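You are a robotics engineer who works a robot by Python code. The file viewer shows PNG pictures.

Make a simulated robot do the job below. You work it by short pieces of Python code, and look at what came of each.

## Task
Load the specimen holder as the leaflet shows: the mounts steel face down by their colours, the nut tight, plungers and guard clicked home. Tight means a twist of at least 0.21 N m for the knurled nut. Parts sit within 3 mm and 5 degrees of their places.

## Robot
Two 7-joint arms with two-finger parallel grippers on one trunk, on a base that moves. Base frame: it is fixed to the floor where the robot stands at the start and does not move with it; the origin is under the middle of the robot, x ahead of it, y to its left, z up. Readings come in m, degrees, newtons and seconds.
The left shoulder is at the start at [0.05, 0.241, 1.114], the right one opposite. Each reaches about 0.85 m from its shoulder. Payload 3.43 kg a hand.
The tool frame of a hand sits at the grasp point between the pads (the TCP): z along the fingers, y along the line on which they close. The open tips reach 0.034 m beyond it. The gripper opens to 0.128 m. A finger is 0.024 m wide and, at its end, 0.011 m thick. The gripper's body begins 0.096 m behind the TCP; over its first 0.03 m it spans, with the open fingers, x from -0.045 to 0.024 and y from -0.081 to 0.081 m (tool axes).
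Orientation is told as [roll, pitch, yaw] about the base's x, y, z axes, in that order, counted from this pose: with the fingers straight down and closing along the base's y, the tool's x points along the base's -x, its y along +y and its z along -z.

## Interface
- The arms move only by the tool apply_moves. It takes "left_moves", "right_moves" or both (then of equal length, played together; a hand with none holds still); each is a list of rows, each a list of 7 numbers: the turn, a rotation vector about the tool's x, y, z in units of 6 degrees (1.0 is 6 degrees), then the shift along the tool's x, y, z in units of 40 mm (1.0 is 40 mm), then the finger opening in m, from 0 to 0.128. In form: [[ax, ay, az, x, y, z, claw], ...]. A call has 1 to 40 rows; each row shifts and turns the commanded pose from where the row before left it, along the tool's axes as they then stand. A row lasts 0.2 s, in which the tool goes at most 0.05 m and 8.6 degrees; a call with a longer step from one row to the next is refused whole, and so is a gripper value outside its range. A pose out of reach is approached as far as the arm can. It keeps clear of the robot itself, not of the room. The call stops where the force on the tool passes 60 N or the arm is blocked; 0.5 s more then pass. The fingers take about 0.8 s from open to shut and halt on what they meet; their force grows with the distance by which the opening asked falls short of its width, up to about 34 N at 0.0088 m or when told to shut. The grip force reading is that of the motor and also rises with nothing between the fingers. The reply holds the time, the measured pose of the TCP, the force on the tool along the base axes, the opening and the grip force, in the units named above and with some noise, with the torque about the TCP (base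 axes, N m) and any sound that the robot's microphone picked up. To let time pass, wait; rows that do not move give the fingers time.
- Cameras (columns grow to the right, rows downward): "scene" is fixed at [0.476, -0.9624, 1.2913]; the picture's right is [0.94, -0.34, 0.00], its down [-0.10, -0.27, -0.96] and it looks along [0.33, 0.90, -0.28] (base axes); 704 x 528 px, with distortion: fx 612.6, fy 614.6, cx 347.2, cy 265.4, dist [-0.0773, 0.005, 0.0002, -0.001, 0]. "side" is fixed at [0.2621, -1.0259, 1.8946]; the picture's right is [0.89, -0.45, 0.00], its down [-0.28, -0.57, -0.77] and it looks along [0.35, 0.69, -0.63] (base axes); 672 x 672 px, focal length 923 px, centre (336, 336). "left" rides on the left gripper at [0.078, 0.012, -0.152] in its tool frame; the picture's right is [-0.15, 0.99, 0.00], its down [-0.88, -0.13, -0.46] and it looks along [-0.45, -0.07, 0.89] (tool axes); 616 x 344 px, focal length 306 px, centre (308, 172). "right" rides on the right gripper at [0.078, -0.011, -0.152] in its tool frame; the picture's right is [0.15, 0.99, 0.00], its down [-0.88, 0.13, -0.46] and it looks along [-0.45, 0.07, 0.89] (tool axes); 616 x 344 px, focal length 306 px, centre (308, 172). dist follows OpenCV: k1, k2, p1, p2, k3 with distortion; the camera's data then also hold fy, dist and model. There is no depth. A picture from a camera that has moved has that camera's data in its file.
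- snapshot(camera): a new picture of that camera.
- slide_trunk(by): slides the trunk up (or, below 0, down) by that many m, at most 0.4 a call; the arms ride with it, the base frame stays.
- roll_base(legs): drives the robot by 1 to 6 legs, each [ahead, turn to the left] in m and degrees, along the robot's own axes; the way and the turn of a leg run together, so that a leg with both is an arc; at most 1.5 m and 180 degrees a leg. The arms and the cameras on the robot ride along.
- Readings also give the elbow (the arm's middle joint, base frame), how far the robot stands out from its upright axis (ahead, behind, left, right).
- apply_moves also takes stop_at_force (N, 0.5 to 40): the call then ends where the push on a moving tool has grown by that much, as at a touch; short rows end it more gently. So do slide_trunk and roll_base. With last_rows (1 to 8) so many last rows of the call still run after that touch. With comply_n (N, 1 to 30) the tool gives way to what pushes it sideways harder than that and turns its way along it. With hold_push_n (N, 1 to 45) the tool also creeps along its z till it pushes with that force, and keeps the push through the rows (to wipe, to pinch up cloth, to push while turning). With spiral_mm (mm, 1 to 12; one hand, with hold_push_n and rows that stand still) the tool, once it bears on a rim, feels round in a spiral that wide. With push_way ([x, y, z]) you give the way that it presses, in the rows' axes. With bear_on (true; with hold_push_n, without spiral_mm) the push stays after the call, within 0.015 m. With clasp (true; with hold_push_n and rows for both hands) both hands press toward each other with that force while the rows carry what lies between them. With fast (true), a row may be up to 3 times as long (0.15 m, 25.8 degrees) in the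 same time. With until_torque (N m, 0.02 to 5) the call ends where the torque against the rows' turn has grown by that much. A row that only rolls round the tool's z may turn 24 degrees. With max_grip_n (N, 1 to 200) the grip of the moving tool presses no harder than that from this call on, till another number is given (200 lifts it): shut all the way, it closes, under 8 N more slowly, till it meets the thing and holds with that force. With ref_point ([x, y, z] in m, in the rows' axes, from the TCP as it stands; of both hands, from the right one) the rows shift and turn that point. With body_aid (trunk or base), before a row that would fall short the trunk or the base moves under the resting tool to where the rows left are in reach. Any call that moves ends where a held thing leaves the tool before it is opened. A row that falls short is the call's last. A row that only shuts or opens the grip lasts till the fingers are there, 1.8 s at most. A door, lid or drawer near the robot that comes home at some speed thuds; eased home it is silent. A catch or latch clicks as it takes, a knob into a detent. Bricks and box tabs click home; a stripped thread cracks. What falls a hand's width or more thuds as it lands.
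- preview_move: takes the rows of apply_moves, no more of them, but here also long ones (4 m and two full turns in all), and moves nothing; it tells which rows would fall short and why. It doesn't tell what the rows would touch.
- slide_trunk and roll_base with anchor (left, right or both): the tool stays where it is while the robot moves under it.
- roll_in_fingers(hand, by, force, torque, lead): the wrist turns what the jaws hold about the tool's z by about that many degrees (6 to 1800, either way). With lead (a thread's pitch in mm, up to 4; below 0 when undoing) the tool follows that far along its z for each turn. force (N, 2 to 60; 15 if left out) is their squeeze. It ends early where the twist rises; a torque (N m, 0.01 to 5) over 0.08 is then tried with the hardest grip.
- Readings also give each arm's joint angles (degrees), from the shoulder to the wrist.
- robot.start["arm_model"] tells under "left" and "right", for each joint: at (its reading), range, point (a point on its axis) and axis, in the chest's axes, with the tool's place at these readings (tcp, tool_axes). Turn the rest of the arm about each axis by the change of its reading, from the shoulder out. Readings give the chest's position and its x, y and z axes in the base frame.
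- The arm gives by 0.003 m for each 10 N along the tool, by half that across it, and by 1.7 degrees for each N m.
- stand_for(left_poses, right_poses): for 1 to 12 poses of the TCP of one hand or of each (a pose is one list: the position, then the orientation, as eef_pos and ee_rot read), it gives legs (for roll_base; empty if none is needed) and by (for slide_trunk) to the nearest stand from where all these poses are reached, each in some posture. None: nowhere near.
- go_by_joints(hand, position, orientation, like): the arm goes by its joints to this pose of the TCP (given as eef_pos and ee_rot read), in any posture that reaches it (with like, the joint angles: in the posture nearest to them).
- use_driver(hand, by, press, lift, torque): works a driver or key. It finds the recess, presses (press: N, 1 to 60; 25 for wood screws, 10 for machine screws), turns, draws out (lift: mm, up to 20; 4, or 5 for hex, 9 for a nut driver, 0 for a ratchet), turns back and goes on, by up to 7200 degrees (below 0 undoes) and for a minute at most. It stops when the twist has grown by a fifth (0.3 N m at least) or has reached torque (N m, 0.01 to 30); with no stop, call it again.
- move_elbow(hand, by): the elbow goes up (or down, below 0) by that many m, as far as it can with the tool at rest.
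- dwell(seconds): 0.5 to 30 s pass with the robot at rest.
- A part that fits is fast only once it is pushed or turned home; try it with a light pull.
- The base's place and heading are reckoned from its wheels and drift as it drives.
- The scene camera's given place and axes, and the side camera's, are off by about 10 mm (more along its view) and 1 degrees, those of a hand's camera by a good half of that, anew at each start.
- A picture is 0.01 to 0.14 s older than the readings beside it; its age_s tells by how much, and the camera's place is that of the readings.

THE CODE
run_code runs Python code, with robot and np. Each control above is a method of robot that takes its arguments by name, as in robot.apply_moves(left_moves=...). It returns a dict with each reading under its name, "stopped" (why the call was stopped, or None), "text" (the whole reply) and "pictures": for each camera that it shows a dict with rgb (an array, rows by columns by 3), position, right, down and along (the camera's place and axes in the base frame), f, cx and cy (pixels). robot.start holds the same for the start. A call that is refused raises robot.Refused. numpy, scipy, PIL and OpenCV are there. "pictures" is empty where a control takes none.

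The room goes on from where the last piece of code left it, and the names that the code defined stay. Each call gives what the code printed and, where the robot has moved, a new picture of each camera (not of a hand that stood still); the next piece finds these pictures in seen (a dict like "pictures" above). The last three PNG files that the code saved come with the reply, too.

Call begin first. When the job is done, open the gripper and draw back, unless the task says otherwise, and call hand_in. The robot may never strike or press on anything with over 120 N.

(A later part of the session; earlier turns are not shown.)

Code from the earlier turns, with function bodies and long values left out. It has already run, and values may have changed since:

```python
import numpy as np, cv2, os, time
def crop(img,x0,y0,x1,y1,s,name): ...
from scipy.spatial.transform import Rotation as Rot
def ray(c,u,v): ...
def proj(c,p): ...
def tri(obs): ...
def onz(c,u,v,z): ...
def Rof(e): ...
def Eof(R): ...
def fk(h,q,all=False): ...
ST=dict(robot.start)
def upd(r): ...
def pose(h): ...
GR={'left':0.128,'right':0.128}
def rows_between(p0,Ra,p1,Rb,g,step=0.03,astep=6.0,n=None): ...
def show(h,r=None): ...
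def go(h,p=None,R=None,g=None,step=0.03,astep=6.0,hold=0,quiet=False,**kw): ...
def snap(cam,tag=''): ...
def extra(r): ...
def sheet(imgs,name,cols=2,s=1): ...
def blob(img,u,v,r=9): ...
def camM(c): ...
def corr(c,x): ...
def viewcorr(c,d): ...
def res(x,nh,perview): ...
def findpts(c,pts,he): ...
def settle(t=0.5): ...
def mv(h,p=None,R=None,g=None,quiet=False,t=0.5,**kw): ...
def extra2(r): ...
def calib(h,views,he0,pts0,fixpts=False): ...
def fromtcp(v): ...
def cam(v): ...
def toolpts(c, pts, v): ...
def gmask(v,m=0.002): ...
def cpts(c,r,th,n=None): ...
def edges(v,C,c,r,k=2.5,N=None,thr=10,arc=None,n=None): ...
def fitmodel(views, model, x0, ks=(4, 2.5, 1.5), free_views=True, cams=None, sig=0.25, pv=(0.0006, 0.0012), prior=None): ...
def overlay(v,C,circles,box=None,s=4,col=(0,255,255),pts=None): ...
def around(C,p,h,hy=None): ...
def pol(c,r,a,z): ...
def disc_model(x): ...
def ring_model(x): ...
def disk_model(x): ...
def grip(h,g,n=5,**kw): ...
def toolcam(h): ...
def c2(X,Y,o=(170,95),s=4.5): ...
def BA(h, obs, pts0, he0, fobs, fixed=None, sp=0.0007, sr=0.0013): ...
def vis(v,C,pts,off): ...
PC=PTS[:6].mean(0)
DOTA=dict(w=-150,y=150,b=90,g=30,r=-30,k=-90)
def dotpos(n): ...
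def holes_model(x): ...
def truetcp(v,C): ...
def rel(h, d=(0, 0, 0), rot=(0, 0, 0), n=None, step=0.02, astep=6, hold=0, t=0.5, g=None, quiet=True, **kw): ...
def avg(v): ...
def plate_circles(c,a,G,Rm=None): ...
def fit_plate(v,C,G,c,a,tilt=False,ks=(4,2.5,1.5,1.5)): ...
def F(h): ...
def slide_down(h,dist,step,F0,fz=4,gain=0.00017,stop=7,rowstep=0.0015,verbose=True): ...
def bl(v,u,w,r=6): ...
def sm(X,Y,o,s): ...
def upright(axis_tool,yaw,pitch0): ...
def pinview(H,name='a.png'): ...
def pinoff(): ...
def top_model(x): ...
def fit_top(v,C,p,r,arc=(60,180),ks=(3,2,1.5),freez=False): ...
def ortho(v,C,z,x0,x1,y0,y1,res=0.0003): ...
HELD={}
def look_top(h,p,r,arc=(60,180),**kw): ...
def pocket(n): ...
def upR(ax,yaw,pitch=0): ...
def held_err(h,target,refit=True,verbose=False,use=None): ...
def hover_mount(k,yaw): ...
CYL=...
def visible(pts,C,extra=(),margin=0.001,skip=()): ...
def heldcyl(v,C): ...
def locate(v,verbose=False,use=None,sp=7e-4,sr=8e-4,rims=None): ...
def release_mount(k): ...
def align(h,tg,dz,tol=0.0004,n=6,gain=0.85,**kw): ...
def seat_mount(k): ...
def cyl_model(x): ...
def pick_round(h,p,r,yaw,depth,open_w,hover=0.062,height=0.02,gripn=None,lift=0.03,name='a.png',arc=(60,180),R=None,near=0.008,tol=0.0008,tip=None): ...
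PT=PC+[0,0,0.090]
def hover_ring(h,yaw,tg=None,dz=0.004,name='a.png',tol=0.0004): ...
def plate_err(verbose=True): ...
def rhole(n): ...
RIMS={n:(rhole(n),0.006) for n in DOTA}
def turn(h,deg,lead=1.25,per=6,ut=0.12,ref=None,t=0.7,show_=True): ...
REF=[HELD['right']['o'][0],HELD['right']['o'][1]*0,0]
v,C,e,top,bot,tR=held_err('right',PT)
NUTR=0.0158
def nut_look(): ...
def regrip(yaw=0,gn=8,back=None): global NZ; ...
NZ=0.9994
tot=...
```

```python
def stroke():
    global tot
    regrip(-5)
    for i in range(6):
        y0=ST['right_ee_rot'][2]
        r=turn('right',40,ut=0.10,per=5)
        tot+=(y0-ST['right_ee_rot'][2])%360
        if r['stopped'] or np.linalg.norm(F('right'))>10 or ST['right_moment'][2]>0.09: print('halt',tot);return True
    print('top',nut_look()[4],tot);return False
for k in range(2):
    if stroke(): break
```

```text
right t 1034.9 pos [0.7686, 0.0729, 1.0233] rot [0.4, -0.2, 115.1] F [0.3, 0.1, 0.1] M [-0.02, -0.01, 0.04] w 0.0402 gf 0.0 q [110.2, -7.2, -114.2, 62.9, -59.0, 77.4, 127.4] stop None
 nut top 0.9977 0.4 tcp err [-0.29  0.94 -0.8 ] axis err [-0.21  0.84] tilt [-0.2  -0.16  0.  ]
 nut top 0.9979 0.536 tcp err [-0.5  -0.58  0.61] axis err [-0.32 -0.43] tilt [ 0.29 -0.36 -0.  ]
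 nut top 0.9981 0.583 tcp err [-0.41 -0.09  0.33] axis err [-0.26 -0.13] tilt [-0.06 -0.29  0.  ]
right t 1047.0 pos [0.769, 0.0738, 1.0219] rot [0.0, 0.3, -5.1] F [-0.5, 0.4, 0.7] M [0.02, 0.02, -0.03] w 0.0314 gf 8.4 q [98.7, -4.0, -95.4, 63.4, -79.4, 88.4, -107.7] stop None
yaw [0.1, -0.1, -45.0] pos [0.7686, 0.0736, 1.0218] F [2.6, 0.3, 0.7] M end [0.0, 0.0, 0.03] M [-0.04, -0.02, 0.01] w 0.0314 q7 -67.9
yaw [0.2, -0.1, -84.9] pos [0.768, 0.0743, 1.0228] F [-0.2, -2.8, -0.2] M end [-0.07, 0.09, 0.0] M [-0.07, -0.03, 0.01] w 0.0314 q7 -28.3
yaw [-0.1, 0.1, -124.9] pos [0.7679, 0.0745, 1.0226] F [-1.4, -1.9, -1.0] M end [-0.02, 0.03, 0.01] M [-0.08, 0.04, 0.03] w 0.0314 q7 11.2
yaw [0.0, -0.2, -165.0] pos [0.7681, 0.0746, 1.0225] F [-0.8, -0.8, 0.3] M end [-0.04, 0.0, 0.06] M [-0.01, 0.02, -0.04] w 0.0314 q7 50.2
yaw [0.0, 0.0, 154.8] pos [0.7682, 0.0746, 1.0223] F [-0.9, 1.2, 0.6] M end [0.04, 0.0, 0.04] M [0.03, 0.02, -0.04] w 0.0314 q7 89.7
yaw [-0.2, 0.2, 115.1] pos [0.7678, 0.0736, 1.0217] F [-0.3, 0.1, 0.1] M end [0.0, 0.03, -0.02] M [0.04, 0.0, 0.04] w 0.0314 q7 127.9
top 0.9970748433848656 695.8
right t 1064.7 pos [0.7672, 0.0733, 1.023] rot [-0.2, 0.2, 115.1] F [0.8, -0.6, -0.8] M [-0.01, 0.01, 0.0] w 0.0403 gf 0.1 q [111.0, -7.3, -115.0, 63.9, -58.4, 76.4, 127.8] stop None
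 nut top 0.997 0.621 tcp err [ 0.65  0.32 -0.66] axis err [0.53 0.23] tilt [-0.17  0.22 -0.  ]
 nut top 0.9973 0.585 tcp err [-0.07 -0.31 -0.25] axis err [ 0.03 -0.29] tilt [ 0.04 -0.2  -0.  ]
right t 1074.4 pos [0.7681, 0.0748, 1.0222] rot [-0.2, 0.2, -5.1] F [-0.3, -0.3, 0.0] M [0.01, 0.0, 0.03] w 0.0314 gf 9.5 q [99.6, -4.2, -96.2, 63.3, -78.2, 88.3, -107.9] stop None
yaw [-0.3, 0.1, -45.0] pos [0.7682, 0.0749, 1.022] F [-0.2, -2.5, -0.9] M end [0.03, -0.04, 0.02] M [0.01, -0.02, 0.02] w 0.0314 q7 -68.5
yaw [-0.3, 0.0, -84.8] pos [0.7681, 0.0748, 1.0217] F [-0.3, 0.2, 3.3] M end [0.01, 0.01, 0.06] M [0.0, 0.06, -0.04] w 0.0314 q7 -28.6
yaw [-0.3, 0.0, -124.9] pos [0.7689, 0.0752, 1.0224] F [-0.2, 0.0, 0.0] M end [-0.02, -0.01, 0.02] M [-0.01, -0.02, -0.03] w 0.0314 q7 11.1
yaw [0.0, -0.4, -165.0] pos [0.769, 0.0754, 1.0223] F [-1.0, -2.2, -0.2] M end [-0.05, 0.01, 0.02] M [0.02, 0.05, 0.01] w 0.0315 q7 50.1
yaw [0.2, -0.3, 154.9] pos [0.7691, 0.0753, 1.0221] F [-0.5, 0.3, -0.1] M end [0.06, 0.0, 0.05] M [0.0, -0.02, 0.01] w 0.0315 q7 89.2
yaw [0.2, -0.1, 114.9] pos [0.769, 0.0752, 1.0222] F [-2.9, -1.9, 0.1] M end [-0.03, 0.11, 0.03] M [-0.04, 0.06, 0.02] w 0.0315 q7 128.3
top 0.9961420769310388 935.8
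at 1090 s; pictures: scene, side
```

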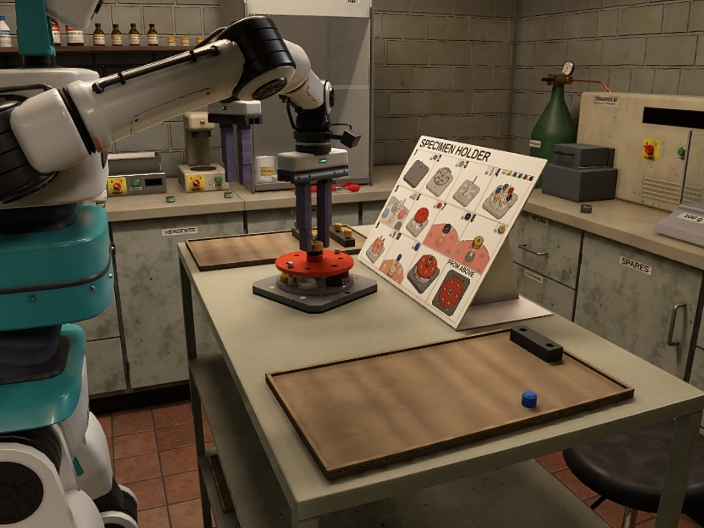

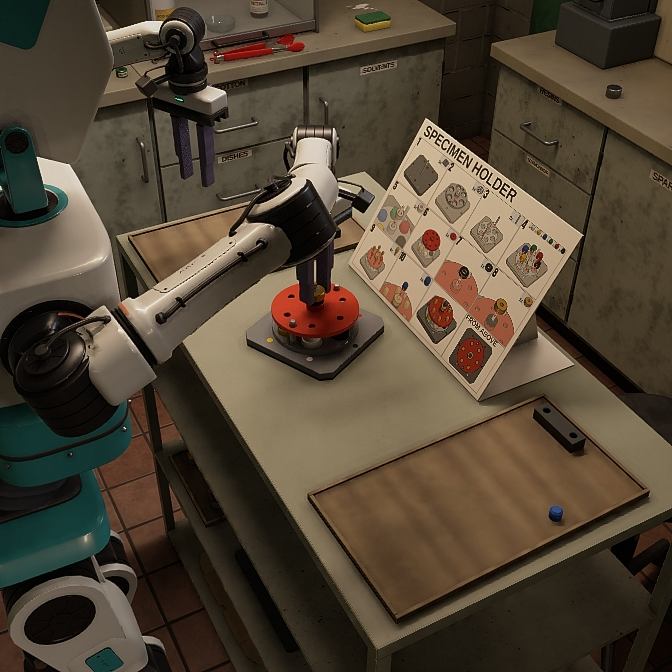

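```python
for k in range(2):
    if stroke(): break
s=snap('scene');crop(s['rgb'],285,220,345,280,14,'b.png')
```

```text
right t 1092.0 pos [0.7687, 0.0742, 1.0226] rot [0.2, -0.1, 114.9] F [0.1, 1.1, 0.0] M [0.01, -0.01, -0.04] w 0.0396 gf 0.3 q [109.4, -7.1, -113.4, 63.0, -60.2, 77.5, 128.1] stop None
 nut top 0.9961 0.566 tcp err [-0.13 -0.29 -1.06] axis err [-0.1  -0.27] tilt [ 0.04 -0.06 -0.  ]
 nut top 0.996 0.477 tcp err [-0.16 -0.21  0.62] axis err [-0.13 -0.2 ] tilt [ 0.02 -0.05 -0.  ]
right t 1102.0 pos [0.769, 0.075, 1.0199] rot [0.0, 0.0, -5.0] F [-0.9, 0.1, -0.1] M [0.01, -0.02, 0.04] w 0.0311 gf 9.8 q [98.2, -4.1, -95.7, 63.6, -79.8, 88.1, -107.6] stop None
yaw [-0.1, 0.0, -45.0] pos [0.7689, 0.0748, 1.0198] F [0.6, 0.1, -0.6] M end [0.03, -0.01, 0.05] M [-0.03, 0.01, -0.05] w 0.0311 q7 -67.8
yaw [-0.1, -0.1, -84.9] pos [0.7682, 0.0744, 1.0211] F [-1.4, -1.6, 0.5] M end [0.01, 0.06, 0.04] M [-0.03, 0.03, 0.01] w 0.0311 q7 -28.7
yaw [0.1, -0.1, -125.0] pos [0.7679, 0.0746, 1.0211] F [-0.4, 0.2, -0.6] M end [0.01, -0.04, 0.04] M [0.01, 0.02, 0.0] w 0.0311 q7 11.2
yaw [0.0, -0.2, -164.9] pos [0.7678, 0.0747, 1.0209] F [-0.7, 0.6, 0.3] M end [0.01, 0.0, 0.0] M [0.04, 0.0, 0.0] w 0.0311 q7 50.5
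yaw [0.0, 0.0, 155.0] pos [0.768, 0.0748, 1.0209] F [-2.8, -1.3, 0.0] M end [0.02, 0.14, 0.04] M [-0.01, 0.04, 0.04] w 0.0311 q7 89.2
yaw [-0.1, -0.2, 114.8] pos [0.7681, 0.0747, 1.021] F [-2.8, 0.2, 0.1] M end [-0.04, 0.05, 0.03] M [-0.01, 0.06, 0.02] w 0.0311 q7 128.2
top 0.9953927345493049 1176.0000000000002
right t 1120.3 pos [0.7685, 0.0747, 1.0211] rot [-0.1, -0.2, 114.8] F [-0.1, 0.6, 0.1] M [0.01, -0.03, 0.01] w 0.0402 gf 0.0 q [109.9, -7.0, -113.9, 63.5, -59.6, 76.9, 128.1] stop None
 nut top 0.9955 0.452 tcp err [-0.02  0.13 -0.05] axis err [0.01 0.24] tilt [ 0.21 -0.06 -0.  ]
right t 1128.4 pos [0.7685, 0.0748, 1.0214] rot [-0.1, 0.0, -4.8] F [-0.5, 0.8, -0.3] M [-0.03, -0.03, -0.02] w 0.0315 gf 9.0 q [98.6, -4.2, -95.8, 63.3, -79.5, 88.3, -108.0] stop None
yaw [-0.2, 0.1, -44.9] pos [0.7685, 0.0744, 1.0212] F [-3.1, 1.0, -0.5] M end [0.02, -0.05, 0.0] M [0.03, -0.03, -0.01] w 0.0315 q7 -68.3
yaw [-0.3, 0.0, -84.9] pos [0.7682, 0.0742, 1.0212] F [-2.8, -0.4, -0.8] M end [-0.01, 0.0, -0.04] M [-0.02, 0.01, 0.04] w 0.0315 q7 -28.5
yaw [-0.3, -0.2, -125.1] pos [0.7681, 0.0745, 1.0213] F [-2.7, -2.7, 0.2] M end [-0.02, 0.03, 0.01] M [-0.05, 0.08, 0.02] w 0.0315 q7 11.2
yaw [-0.1, -0.2, -164.8] pos [0.7687, 0.0746, 1.0213] F [0.2, 0.8, 0.7] M end [0.0, 0.04, 0.07] M [0.02, 0.03, 0.03] w 0.0315 q7 50.0
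yaw [0.0, 0.0, 155.6] pos [0.7684, 0.0744, 1.02] F [0.3, 0.3, 0.0] M end [-0.01, 0.04, 0.12] M [0.0, 0.0, 0.02] w 0.031 q7 88.9
   >> stopped in row 7 (right hand): the torque grew by the amount asked; the commanded pose is now the measured one
yaw [-0.2, 0.1, 124.8] pos [0.7685, 0.0746, 1.0204] F [-0.1, 1.1, -0.3] M end [0.01, 0.04, 0.01] M [0.0, -0.05, 0.0] w 0.0313 q7 119.4
halt 1406.4000000000003
at 1148 s; pictures: scene, right, side, b.png
```

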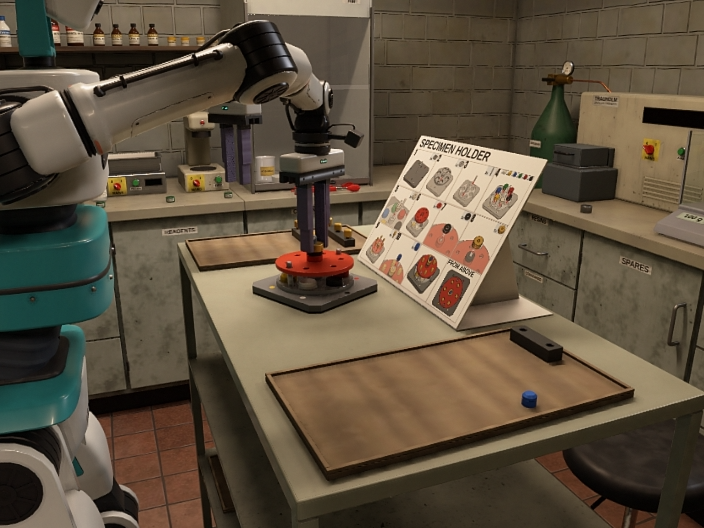

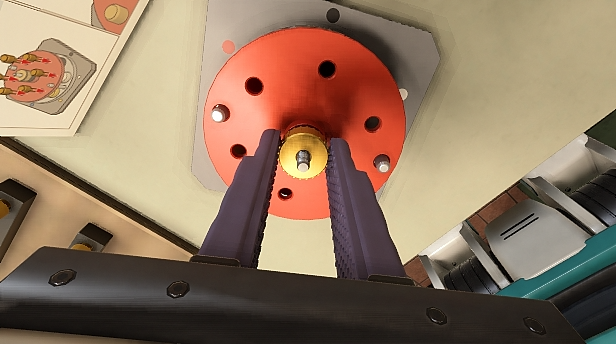

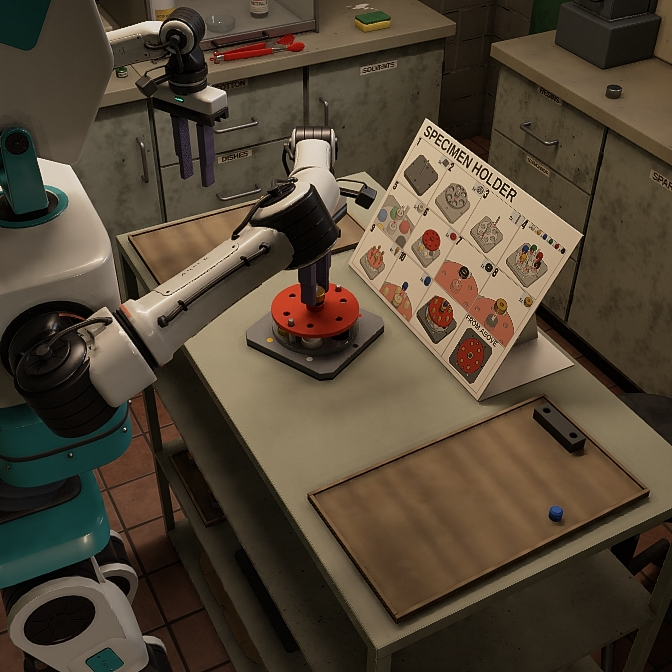

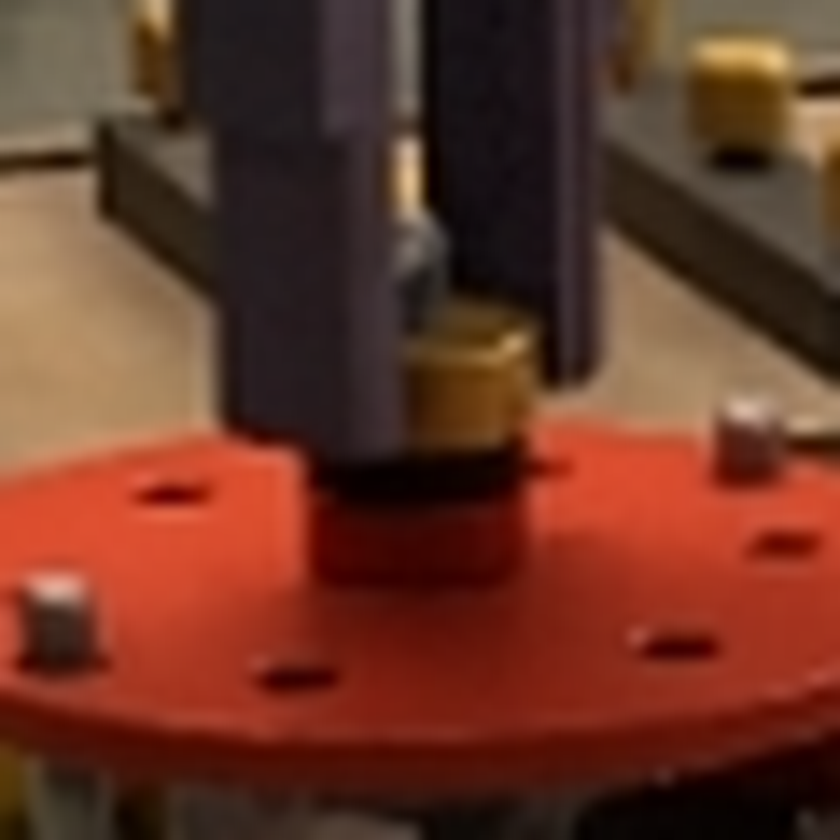

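```python
import inspect
show('right'); show('left')
print(tot, NZ, HELD.keys())
```

```text
right t 1148.4 pos [0.7685, 0.0746, 1.0204] rot [-0.2, 0.1, 124.8] F [-0.1, 1.1, -0.3] M [0.0, -0.05, 0.0] w 0.0313 gf 9.1 q [108.7, -6.4, -111.8, 64.1, -62.5, 77.9, 119.4] stop stopped in row 7 (right hand): the torque grew by the amount asked; the commanded pose is now the measured one
left t 1148.4 pos [0.6807, 0.3809, 1.1004] rot [-0.2, -0.2, 30.0] F [0.9, 0.5, -0.3] M [-0.02, -0.01, 0.02] w 0.0383 gf 0.1 q [98.8, 72.0, -78.6, 107.0, -81.5, 107.8, -113.6] stop stopped in row 7 (right hand): the torque grew by the amount asked; the commanded pose is now the measured one
1406.4000000000003 0.995512304554917 dict_keys([])
at 1148 s; pictures: none, as the robot has not moved
```

```python
regrip(-5,gn=200)
r=robot.dwell(seconds=1.5);upd(r);print('base M',r['right_moment'],r['right_contact_force'])
M0=np.array(r['right_moment'])
for i in range(8):
    r=turn('right',3,ut=0.2,per=1.0,t=0.5,show_=False)
    r2=robot.dwell(seconds=1.0);upd(r2)
    print(i,'yaw',r2['right_ee_rot'],'M end',r['right_moment'],'M',r2['right_moment'],'F',r2['right_contact_force'],'w',r2['right_grip_width'],r['stopped'])
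    if r2['right_moment'][2]>0.2 or r['stopped']: break
```

```text
right t 1150.5 pos [0.7684, 0.0746, 1.0204] rot [-0.2, 0.1, 124.8] F [0.1, -0.8, 0.9] M [-0.03, -0.01, 0.03] w 0.0405 gf 0.1 q [108.7, -6.4, -111.8, 64.1, -62.5, 77.9, 119.4] stop None
 nut top 0.995 0.457 tcp err [ 0.58  0.61 -0.81] axis err [0.52 0.57] tilt [-0.08  0.12 -0.  ]
 nut top 0.9944 0.475 tcp err [ 0.03 -0.92 -0.69] axis err [-0.05 -0.97] tilt [-0.09  0.15 -0.  ]
 nut top 0.9948 0.577 tcp err [0.3  0.03 1.08] axis err [ 0.22 -0.01] tilt [-0.06  0.15 -0.  ]
 nut top 0.9948 0.478 tcp err [-0.29 -0.41 -0.36] axis err [-0.36 -0.45] tilt [-0.07  0.12 -0.  ]
right t 1165.8 pos [0.7676, 0.0751, 1.019] rot [-0.3, 0.1, -5.0] F [-0.1, 1.8, -0.6] M [0.09, -0.02, 0.02] w 0.0305 gf 34.4 q [98.3, -4.3, -95.5, 63.4, -79.9, 88.6, -107.7] stop None
base M [0.02, 0.02, 0.0] [1.3, 3.2, 0.4]
0 yaw [-0.3, 0.0, -7.9] M end [-0.03, -0.05, 0.16] M [-0.05, 0.04, 0.06] F [-0.3, 3.2, 1.0] w 0.0305 None
1 yaw [-0.2, 0.2, -10.6] M end [-0.02, -0.01, 0.19] M [0.01, 0.07, 0.06] F [-0.6, 2.9, 0.9] w 0.0305 None
2 yaw [-0.3, 0.3, -13.7] M end [-0.06, 0.03, 0.19] M [-0.05, 0.04, 0.08] F [-1.3, 3.0, 1.1] w 0.0305 None
3 yaw [-0.3, 0.1, -16.6] M end [0.0, 0.04, 0.15] M [-0.09, 0.01, 0.07] F [-1.3, 3.3, -0.9] w 0.0305 None
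4 yaw [-0.3, 0.2, -19.9] M end [-0.01, 0.02, 0.2] M [-0.05, 0.09, 0.1] F [1.0, 3.3, 2.5] w 0.0305 None
5 yaw [-0.2, 0.1, -22.8] M end [0.0, 0.03, 0.25] M [0.05, -0.02, 0.08] F [0.5, 0.3, 1.5] w 0.0305 None
6 yaw [-0.1, 0.2, -25.8] M end [-0.02, 0.08, 0.19] M [-0.09, 0.01, 0.07] F [0.6, 2.8, -0.1] w 0.0305 None
7 yaw [-0.2, 0.3, -28.9] M end [0.02, 0.03, 0.2] M [0.0, -0.04, 0.05] F [-2.3, 0.7, 2.2] w 0.0305 None
at 1189 s; pictures: scene, right, side
```

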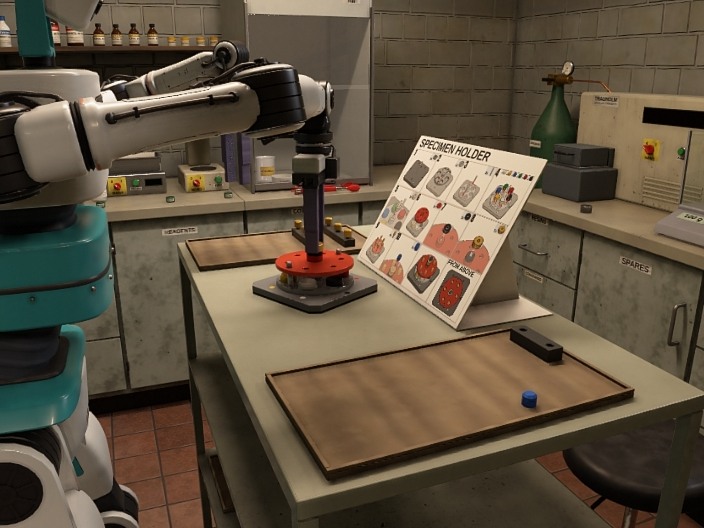

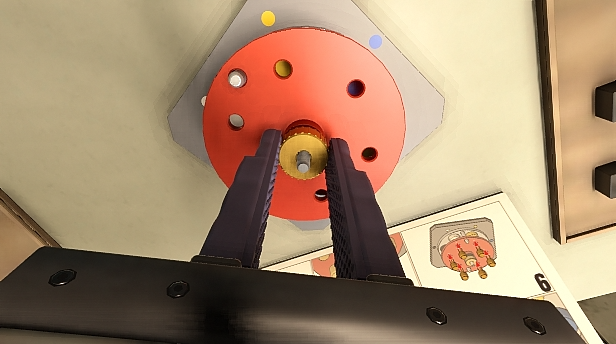

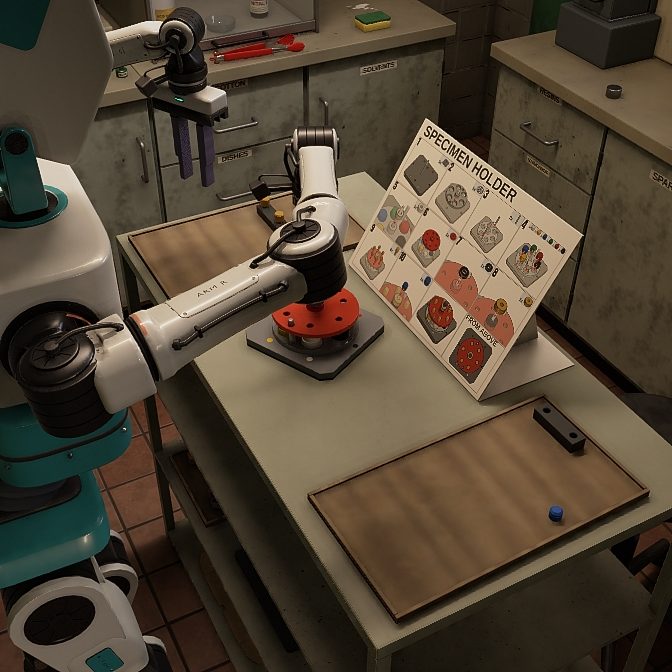

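```python
s=snap('scene');Cs=cam(s);sd=snap('side');Cd=cam(sd);v=snap('right');Cv=cam(v)
pts=[dotpos(n) for n in DOTA]
sheet([overlay(s,Cs,[],around(Cs,PC,70,50),5,pts=pts),overlay(sd,Cd,[],around(Cd,PC,70,70),5,pts=pts),overlay(v,Cv,[],(180,0,440,230),3,pts=pts)],'a.png',2)
```

```text
at 1189 s; pictures: a.png
```

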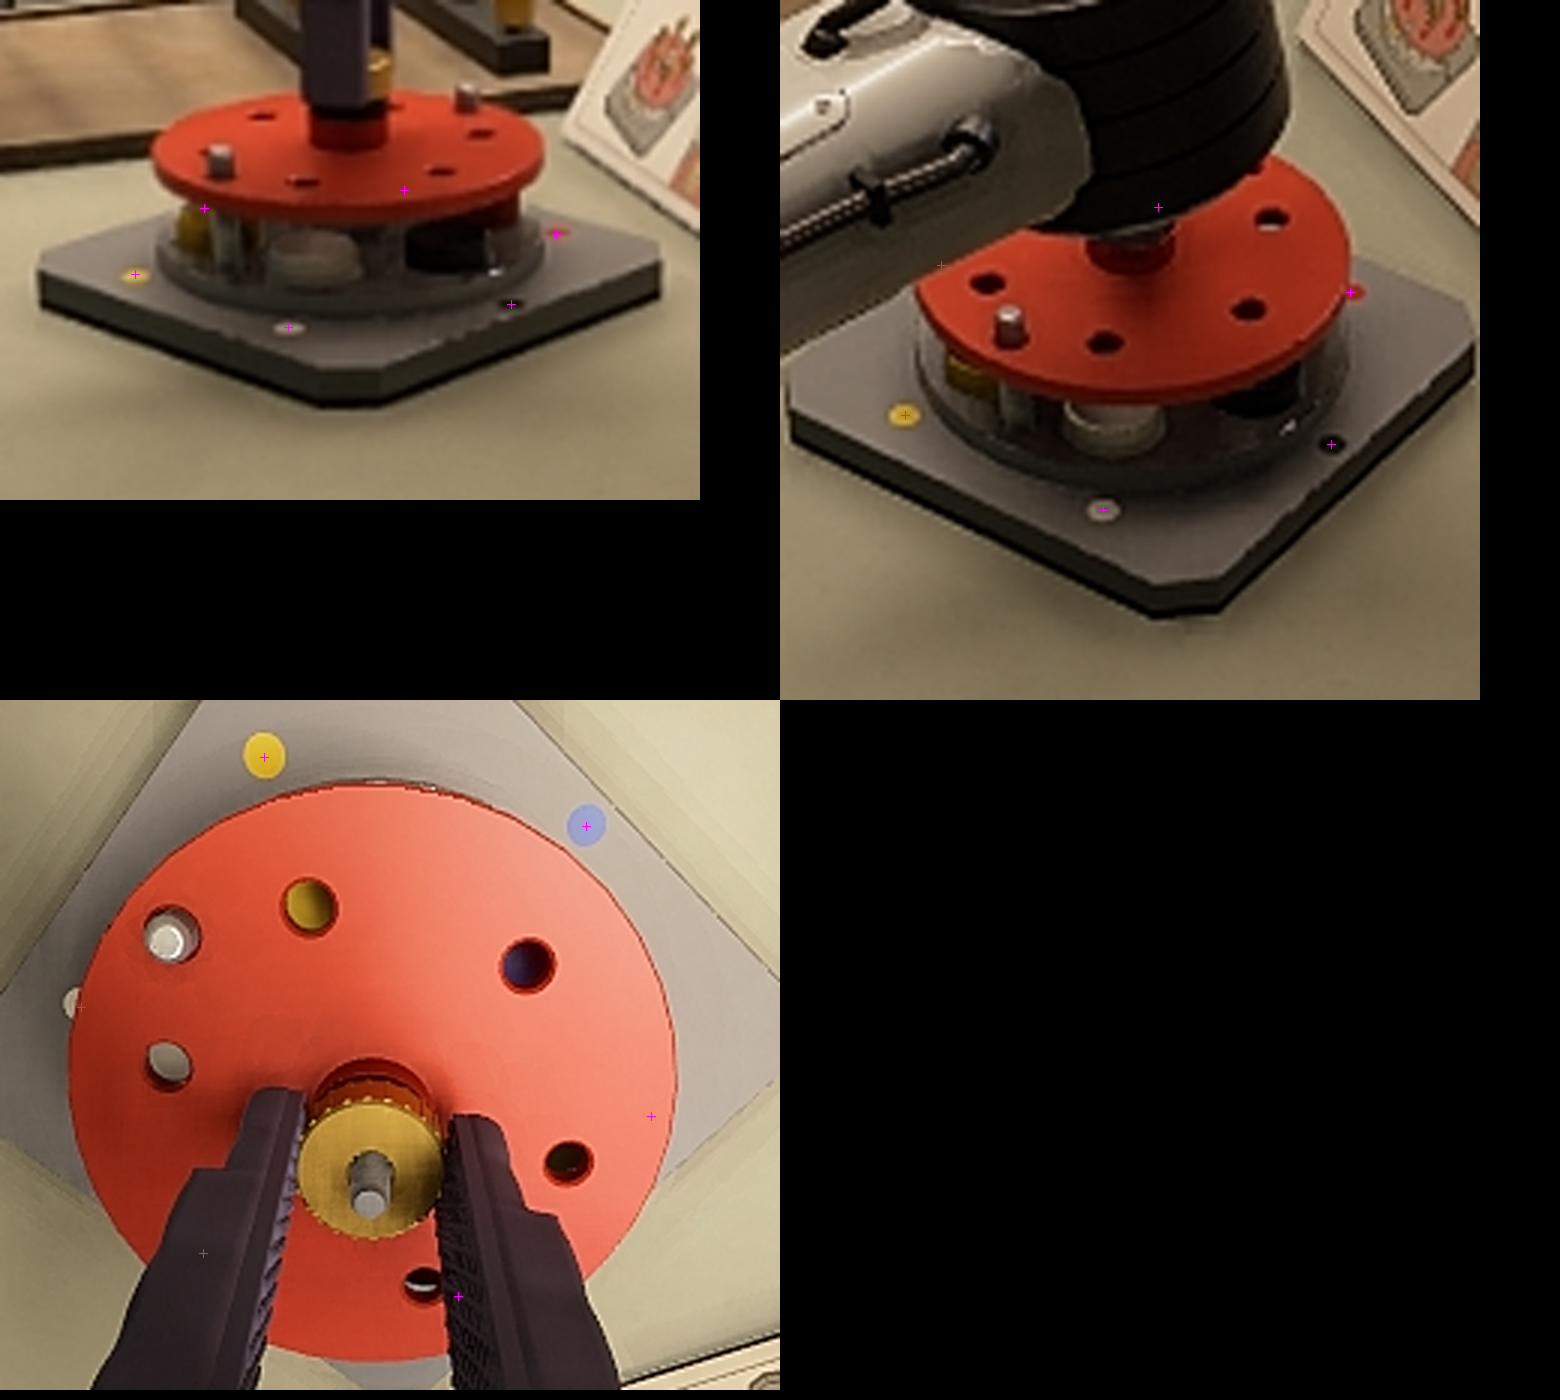

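```python
log=[]
va=snap('right')
for i in range(12):
    r=turn('right',4,ut=0.33,per=1.0,t=0.0,show_=False) if False else upd(robot.apply_moves(right_moves=[[0,0,1/6,0,0,1.25/1000/360/0.04,GR['right']]]*4,until_torque=0.3))
    extra2(r)
    log.append((r['right_ee_rot'][2],r['right_moment'][2]))
    print(i,'yaw',r['right_ee_rot'],'M end',r['right_moment'],'F',r['right_contact_force'],'w',r['right_grip_width'],r['stopped'])
    if r['stopped'] or (len(log)>1 and min(log[-1][1],log[-2][1])>=0.29): break
r2=robot.dwell(seconds=1.0);upd(r2);show('right')
vb=snap('right')
sheet([crop(va,(265,115,345,195),8) if False else overlay(va,cam(va),[],(265,115,345,195),8),overlay(vb,cam(vb),[],(265,115,345,195),8)],'a.png',2)
```

```text
0 yaw [0.0, 0.2, -32.5] M end [0.0, 0.02, 0.15] F [-1.1, 3.8, 0.5] w 0.0305 None
1 yaw [-0.1, 0.2, -36.3] M end [0.12, 0.0, 0.21] F [0.7, 1.9, 2.5] w 0.0305 None
2 yaw [0.0, 0.2, -40.1] M end [-0.01, 0.04, 0.22] F [1.8, 2.7, 3.4] w 0.0305 None
3 yaw [-0.1, 0.2, -44.2] M end [0.05, -0.06, 0.24] F [1.0, 3.6, 0.4] w 0.0306 None
4 yaw [0.0, 0.4, -48.4] M end [0.05, -0.03, 0.28] F [-0.4, 3.6, -0.1] w 0.0306 None
5 yaw [-0.1, 0.3, -52.1] M end [0.06, -0.02, 0.24] F [-3.7, 1.2, 2.9] w 0.0306 None
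6 yaw [0.0, 0.0, -56.2] M end [0.06, 0.04, 0.3] F [-0.9, -0.1, 2.5] w 0.0306 None
7 yaw [-0.1, 0.2, -60.3] M end [-0.01, 0.03, 0.26] F [-1.7, 1.5, -1.1] w 0.0306 None
8 yaw [-0.3, 0.0, -64.4] M end [0.11, -0.06, 0.34] F [-2.3, -0.6, -0.1] w 0.0306 None
9 yaw [-0.2, 0.0, -68.2] M end [0.05, 0.07, 0.26] F [1.3, 1.5, -0.4] w 0.0309 None
10 yaw [0.0, 0.1, -72.4] M end [0.02, 0.02, 0.33] F [1.4, 3.6, 0.3] w 0.0309 None
11 yaw [0.0, 0.1, -76.2] M end [0.03, -0.03, 0.3] F [0.7, 2.5, 0.3] w 0.0309 None
right t 1202.1 pos [0.7679, 0.0737, 1.0203] rot [0.1, 0.0, -76.6] F [0.6, 4.0, 0.3] M [-0.02, -0.08, 0.18] w 0.0309 gf 33.8 q [101.0, -4.2, -99.6, 63.9, -75.5, 85.6, -36.6] stop None
at 1202 s; pictures: scene, right, side, a.png
```

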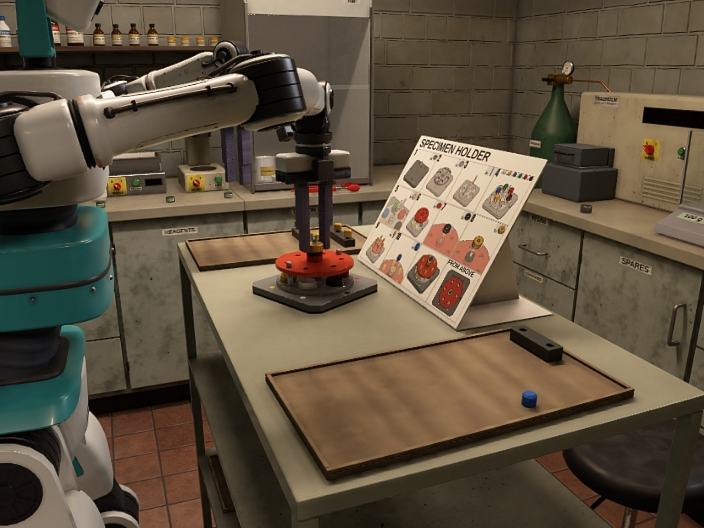

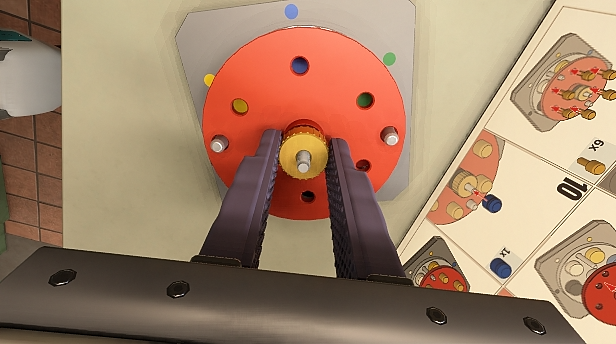

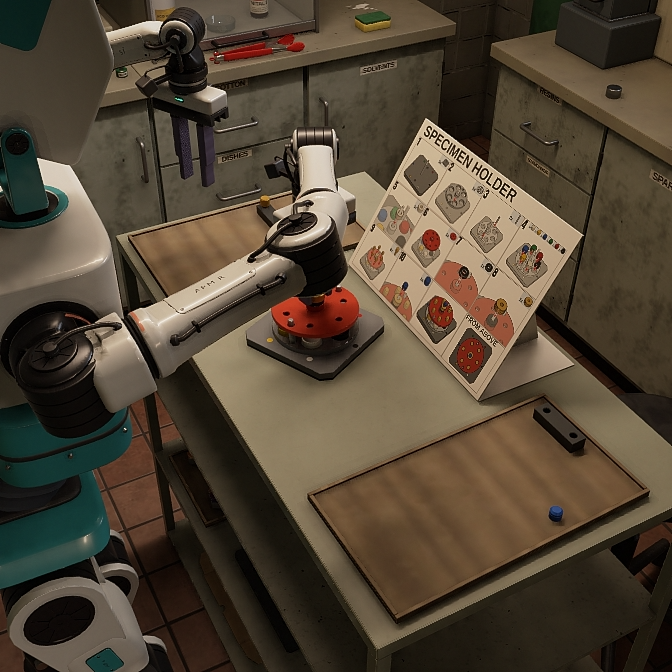

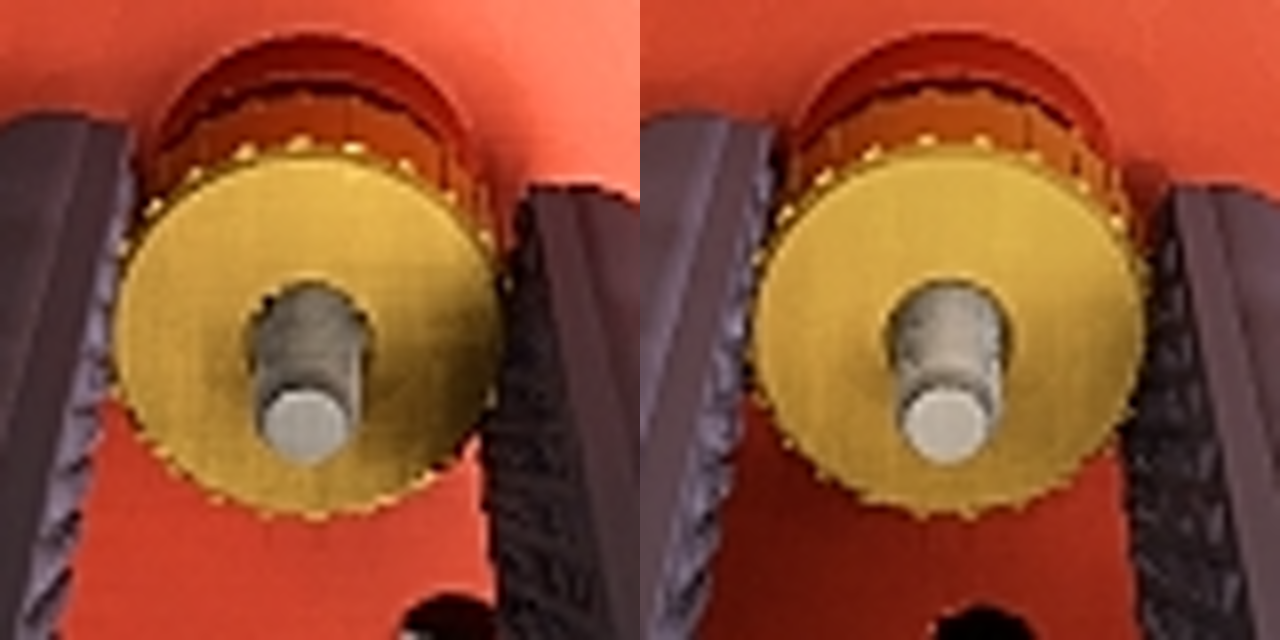

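```python
for i in range(3):
    r=upd(robot.apply_moves(right_moves=[[0,0,1/6,0,0,1.25/1000/360/0.04,GR['right']]]*4,until_torque=0.3))
    extra2(r)
    log.append((r['right_ee_rot'][2],r['right_moment'][2]))
    print(i,'yaw',r['right_ee_rot'],'M end',r['right_moment'],'F',r['right_contact_force'],'w',r['right_grip_width'],r['stopped'])
    if r['stopped'] or r['right_moment'][2]>0.38: break
settle(1.0);show('right')
grip('right',0.042)
print(nut_look()[4])
rel('right',[0,0,0.045],step=0.008,stop_at_force=5,quiet=False)
s=snap('scene');Cs=cam(s);sd=snap('side');Cd=cam(sd);v=snap('right');Cv=cam(v)
pts=[dotpos(n) for n in DOTA]
sheet([overlay(s,Cs,[],around(Cs,PC+[0,0,0.03],70,50),6,pts=pts),overlay(v,Cv,[],(180,0,440,230),3,pts=pts)],'a.png',2)
```

```text
0 yaw [-0.1, -0.3, -80.3] M end [0.05, 0.12, 0.34] F [-0.4, 0.7, 1.5] w 0.0309 None
1 yaw [-0.1, -0.1, -84.2] M end [-0.04, 0.0, 0.4] F [-2.1, 0.6, 2.6] w 0.0309 None
right t 1206.0 pos [0.7679, 0.0738, 1.0202] rot [-0.1, -0.2, -84.6] F [-3.0, 1.1, 2.8] M [-0.03, -0.02, 0.21] w 0.0309 gf 33.8 q [101.2, -4.6, -100.1, 63.4, -75.1, 85.6, -28.8] stop None
right t 1207.8 pos [0.7688, 0.0729, 1.0185] rot [-0.1, -0.3, -85.1] F [0.2, -0.2, 0.1] M [0.02, 0.0, 0.0] w 0.0419 gf 0.1 q [101.1, -4.6, -100.2, 63.3, -75.1, 85.5, -28.4] stop None
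0.9951053907411385
right t 1210.6 pos [0.7683, 0.0732, 1.0645] rot [-0.1, -0.3, -85.1] F [0.2, 0.7, 0.0] M [0.0, -0.01, 0.0] w 0.0419 gf 0.1 q [105.1, -4.9, -97.3, 61.3, -72.7, 90.1, -29.4] stop None
at 1211 s; pictures: scene, right, side, a.png
```

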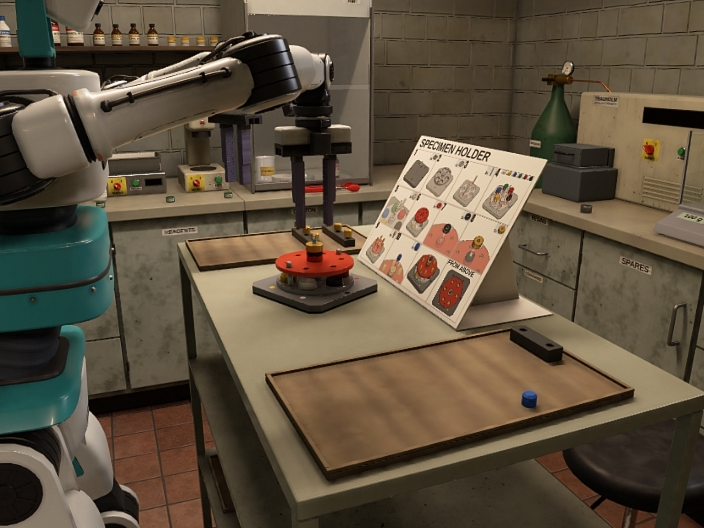

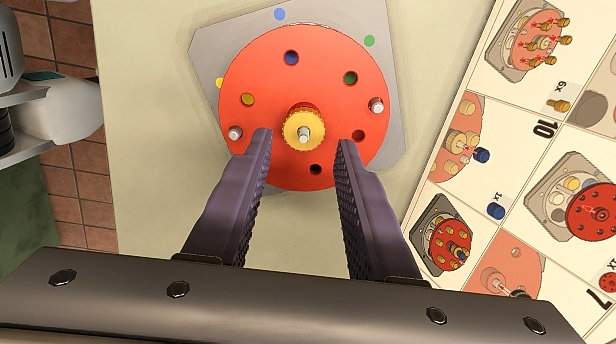

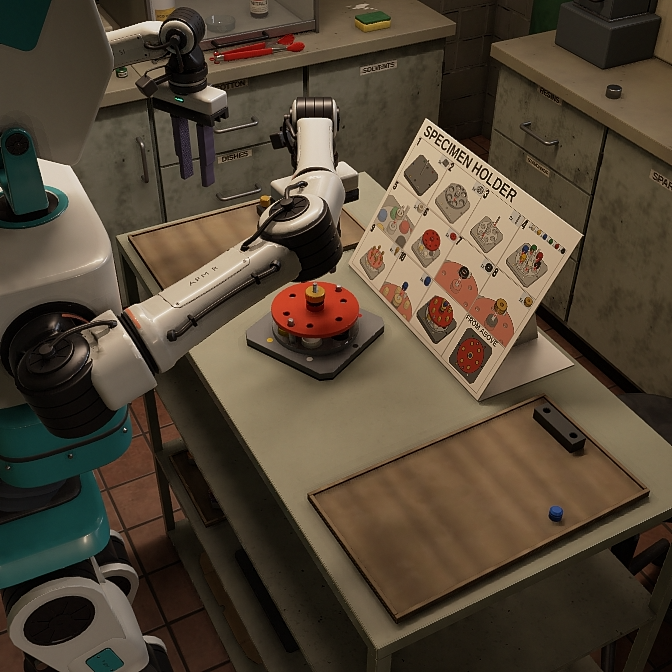

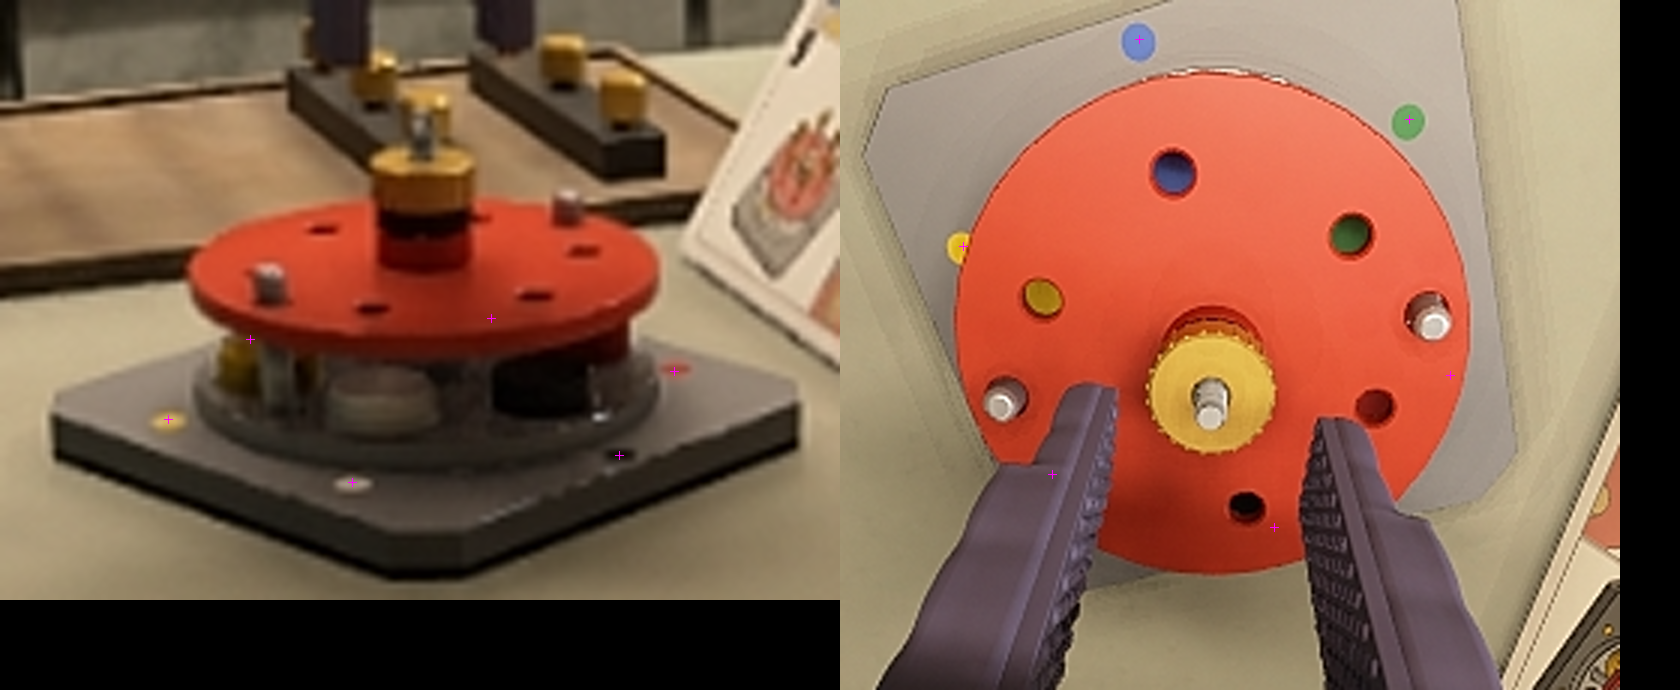

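```python
v=snap('right')
im=v['rgb']
def up(im,box,s): 
    x0,y0,x1,y1=box;return cv2.resize(im[y0:y1,x0:x1],None,fx=s,fy=s,interpolation=cv2.INTER_CUBIC)
sheet([np.rot90(up(im,(485,0,605,125),6),-1).copy(),np.rot90(up(im,(410,100,530,285),5),-1).copy()],'a.png',2)
print(CYL);print(RIMS)
mv('right',[0.76,0.03,1.10],None,quiet=True)
mv('right',[0.80,-0.30,1.10],[0,0,-70],quiet=True)
mv('right',[0.86,-0.38,1.06],[0,0,-60])
```

```text
{'disc': (array([0.7678, 0.0745]), 0.073, 0.9197, 0.9298), 'hub': (array([0.7678, 0.0745]), 0.015, 0.9295, 0.945), 'post': (array([0.7677, 0.0742]), 0.005, 0.9197, 1.0097), 'pin1': (array([0.715 , 0.0452]), 0.005, 0.9295, 0.973), 'pin2': (array([0.8213, 0.1033]), 0.005, 0.9295, 0.973), 'mw': (array([0.7417, 0.0321]), 0.0158, 0.9197, 0.94), 'my': (array([0.718 , 0.0759]), 0.0158, 0.9197, 0.94), 'mb': (array([0.7441, 0.1183]), 0.0158, 0.9197, 0.94), 'mg': (array([0.7939, 0.1169]), 0.0158, 0.9197, 0.94), 'mr': (array([0.8176, 0.0731]), 0.0158, 0.9197, 0.94), 'mk': (array([0.7915, 0.0307]), 0.0158, 0.9197, 0.94), 'spacer': (array([0.7677, 0.0742]), 0.013, 0.944, 0.956), 'red': (array([0.7677, 0.0742]), 0.073, 0.955, 0.9632999999999999), 'redhub': (array([0.7677, 0.0742]), 0.015, 0.963, 0.9755), 'wash': (array([0.7677, 0.0742]), 0.015, 0.975, 0.983)}
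{'w': (array([0.7418, 0.0316, 0.963 ]), 0.006), 'y': (array([0.7179, 0.0753, 0.963 ]), 0.006), 'b': (array([0.7438, 0.1178, 0.963 ]), 0.006), 'g': (array([0.7936, 0.1166, 0.963 ]), 0.006), 'r': (array([0.8175, 0.0729, 0.963 ]), 0.006), 'k': (array([0.7916, 0.0304, 0.963 ]), 0.006)}
right t 1217.7 pos [0.8597, -0.3787, 1.0619] rot [0.0, -0.2, -60.1] F [0.6, 0.8, 0.1] M [0.02, -0.01, -0.01] w 0.0419 gf 0.2 q [102.4, 43.3, -98.8, 58.2, -82.4, 94.4, -105.1] stop None
at 1218 s; pictures: scene, right, side, a.png
```

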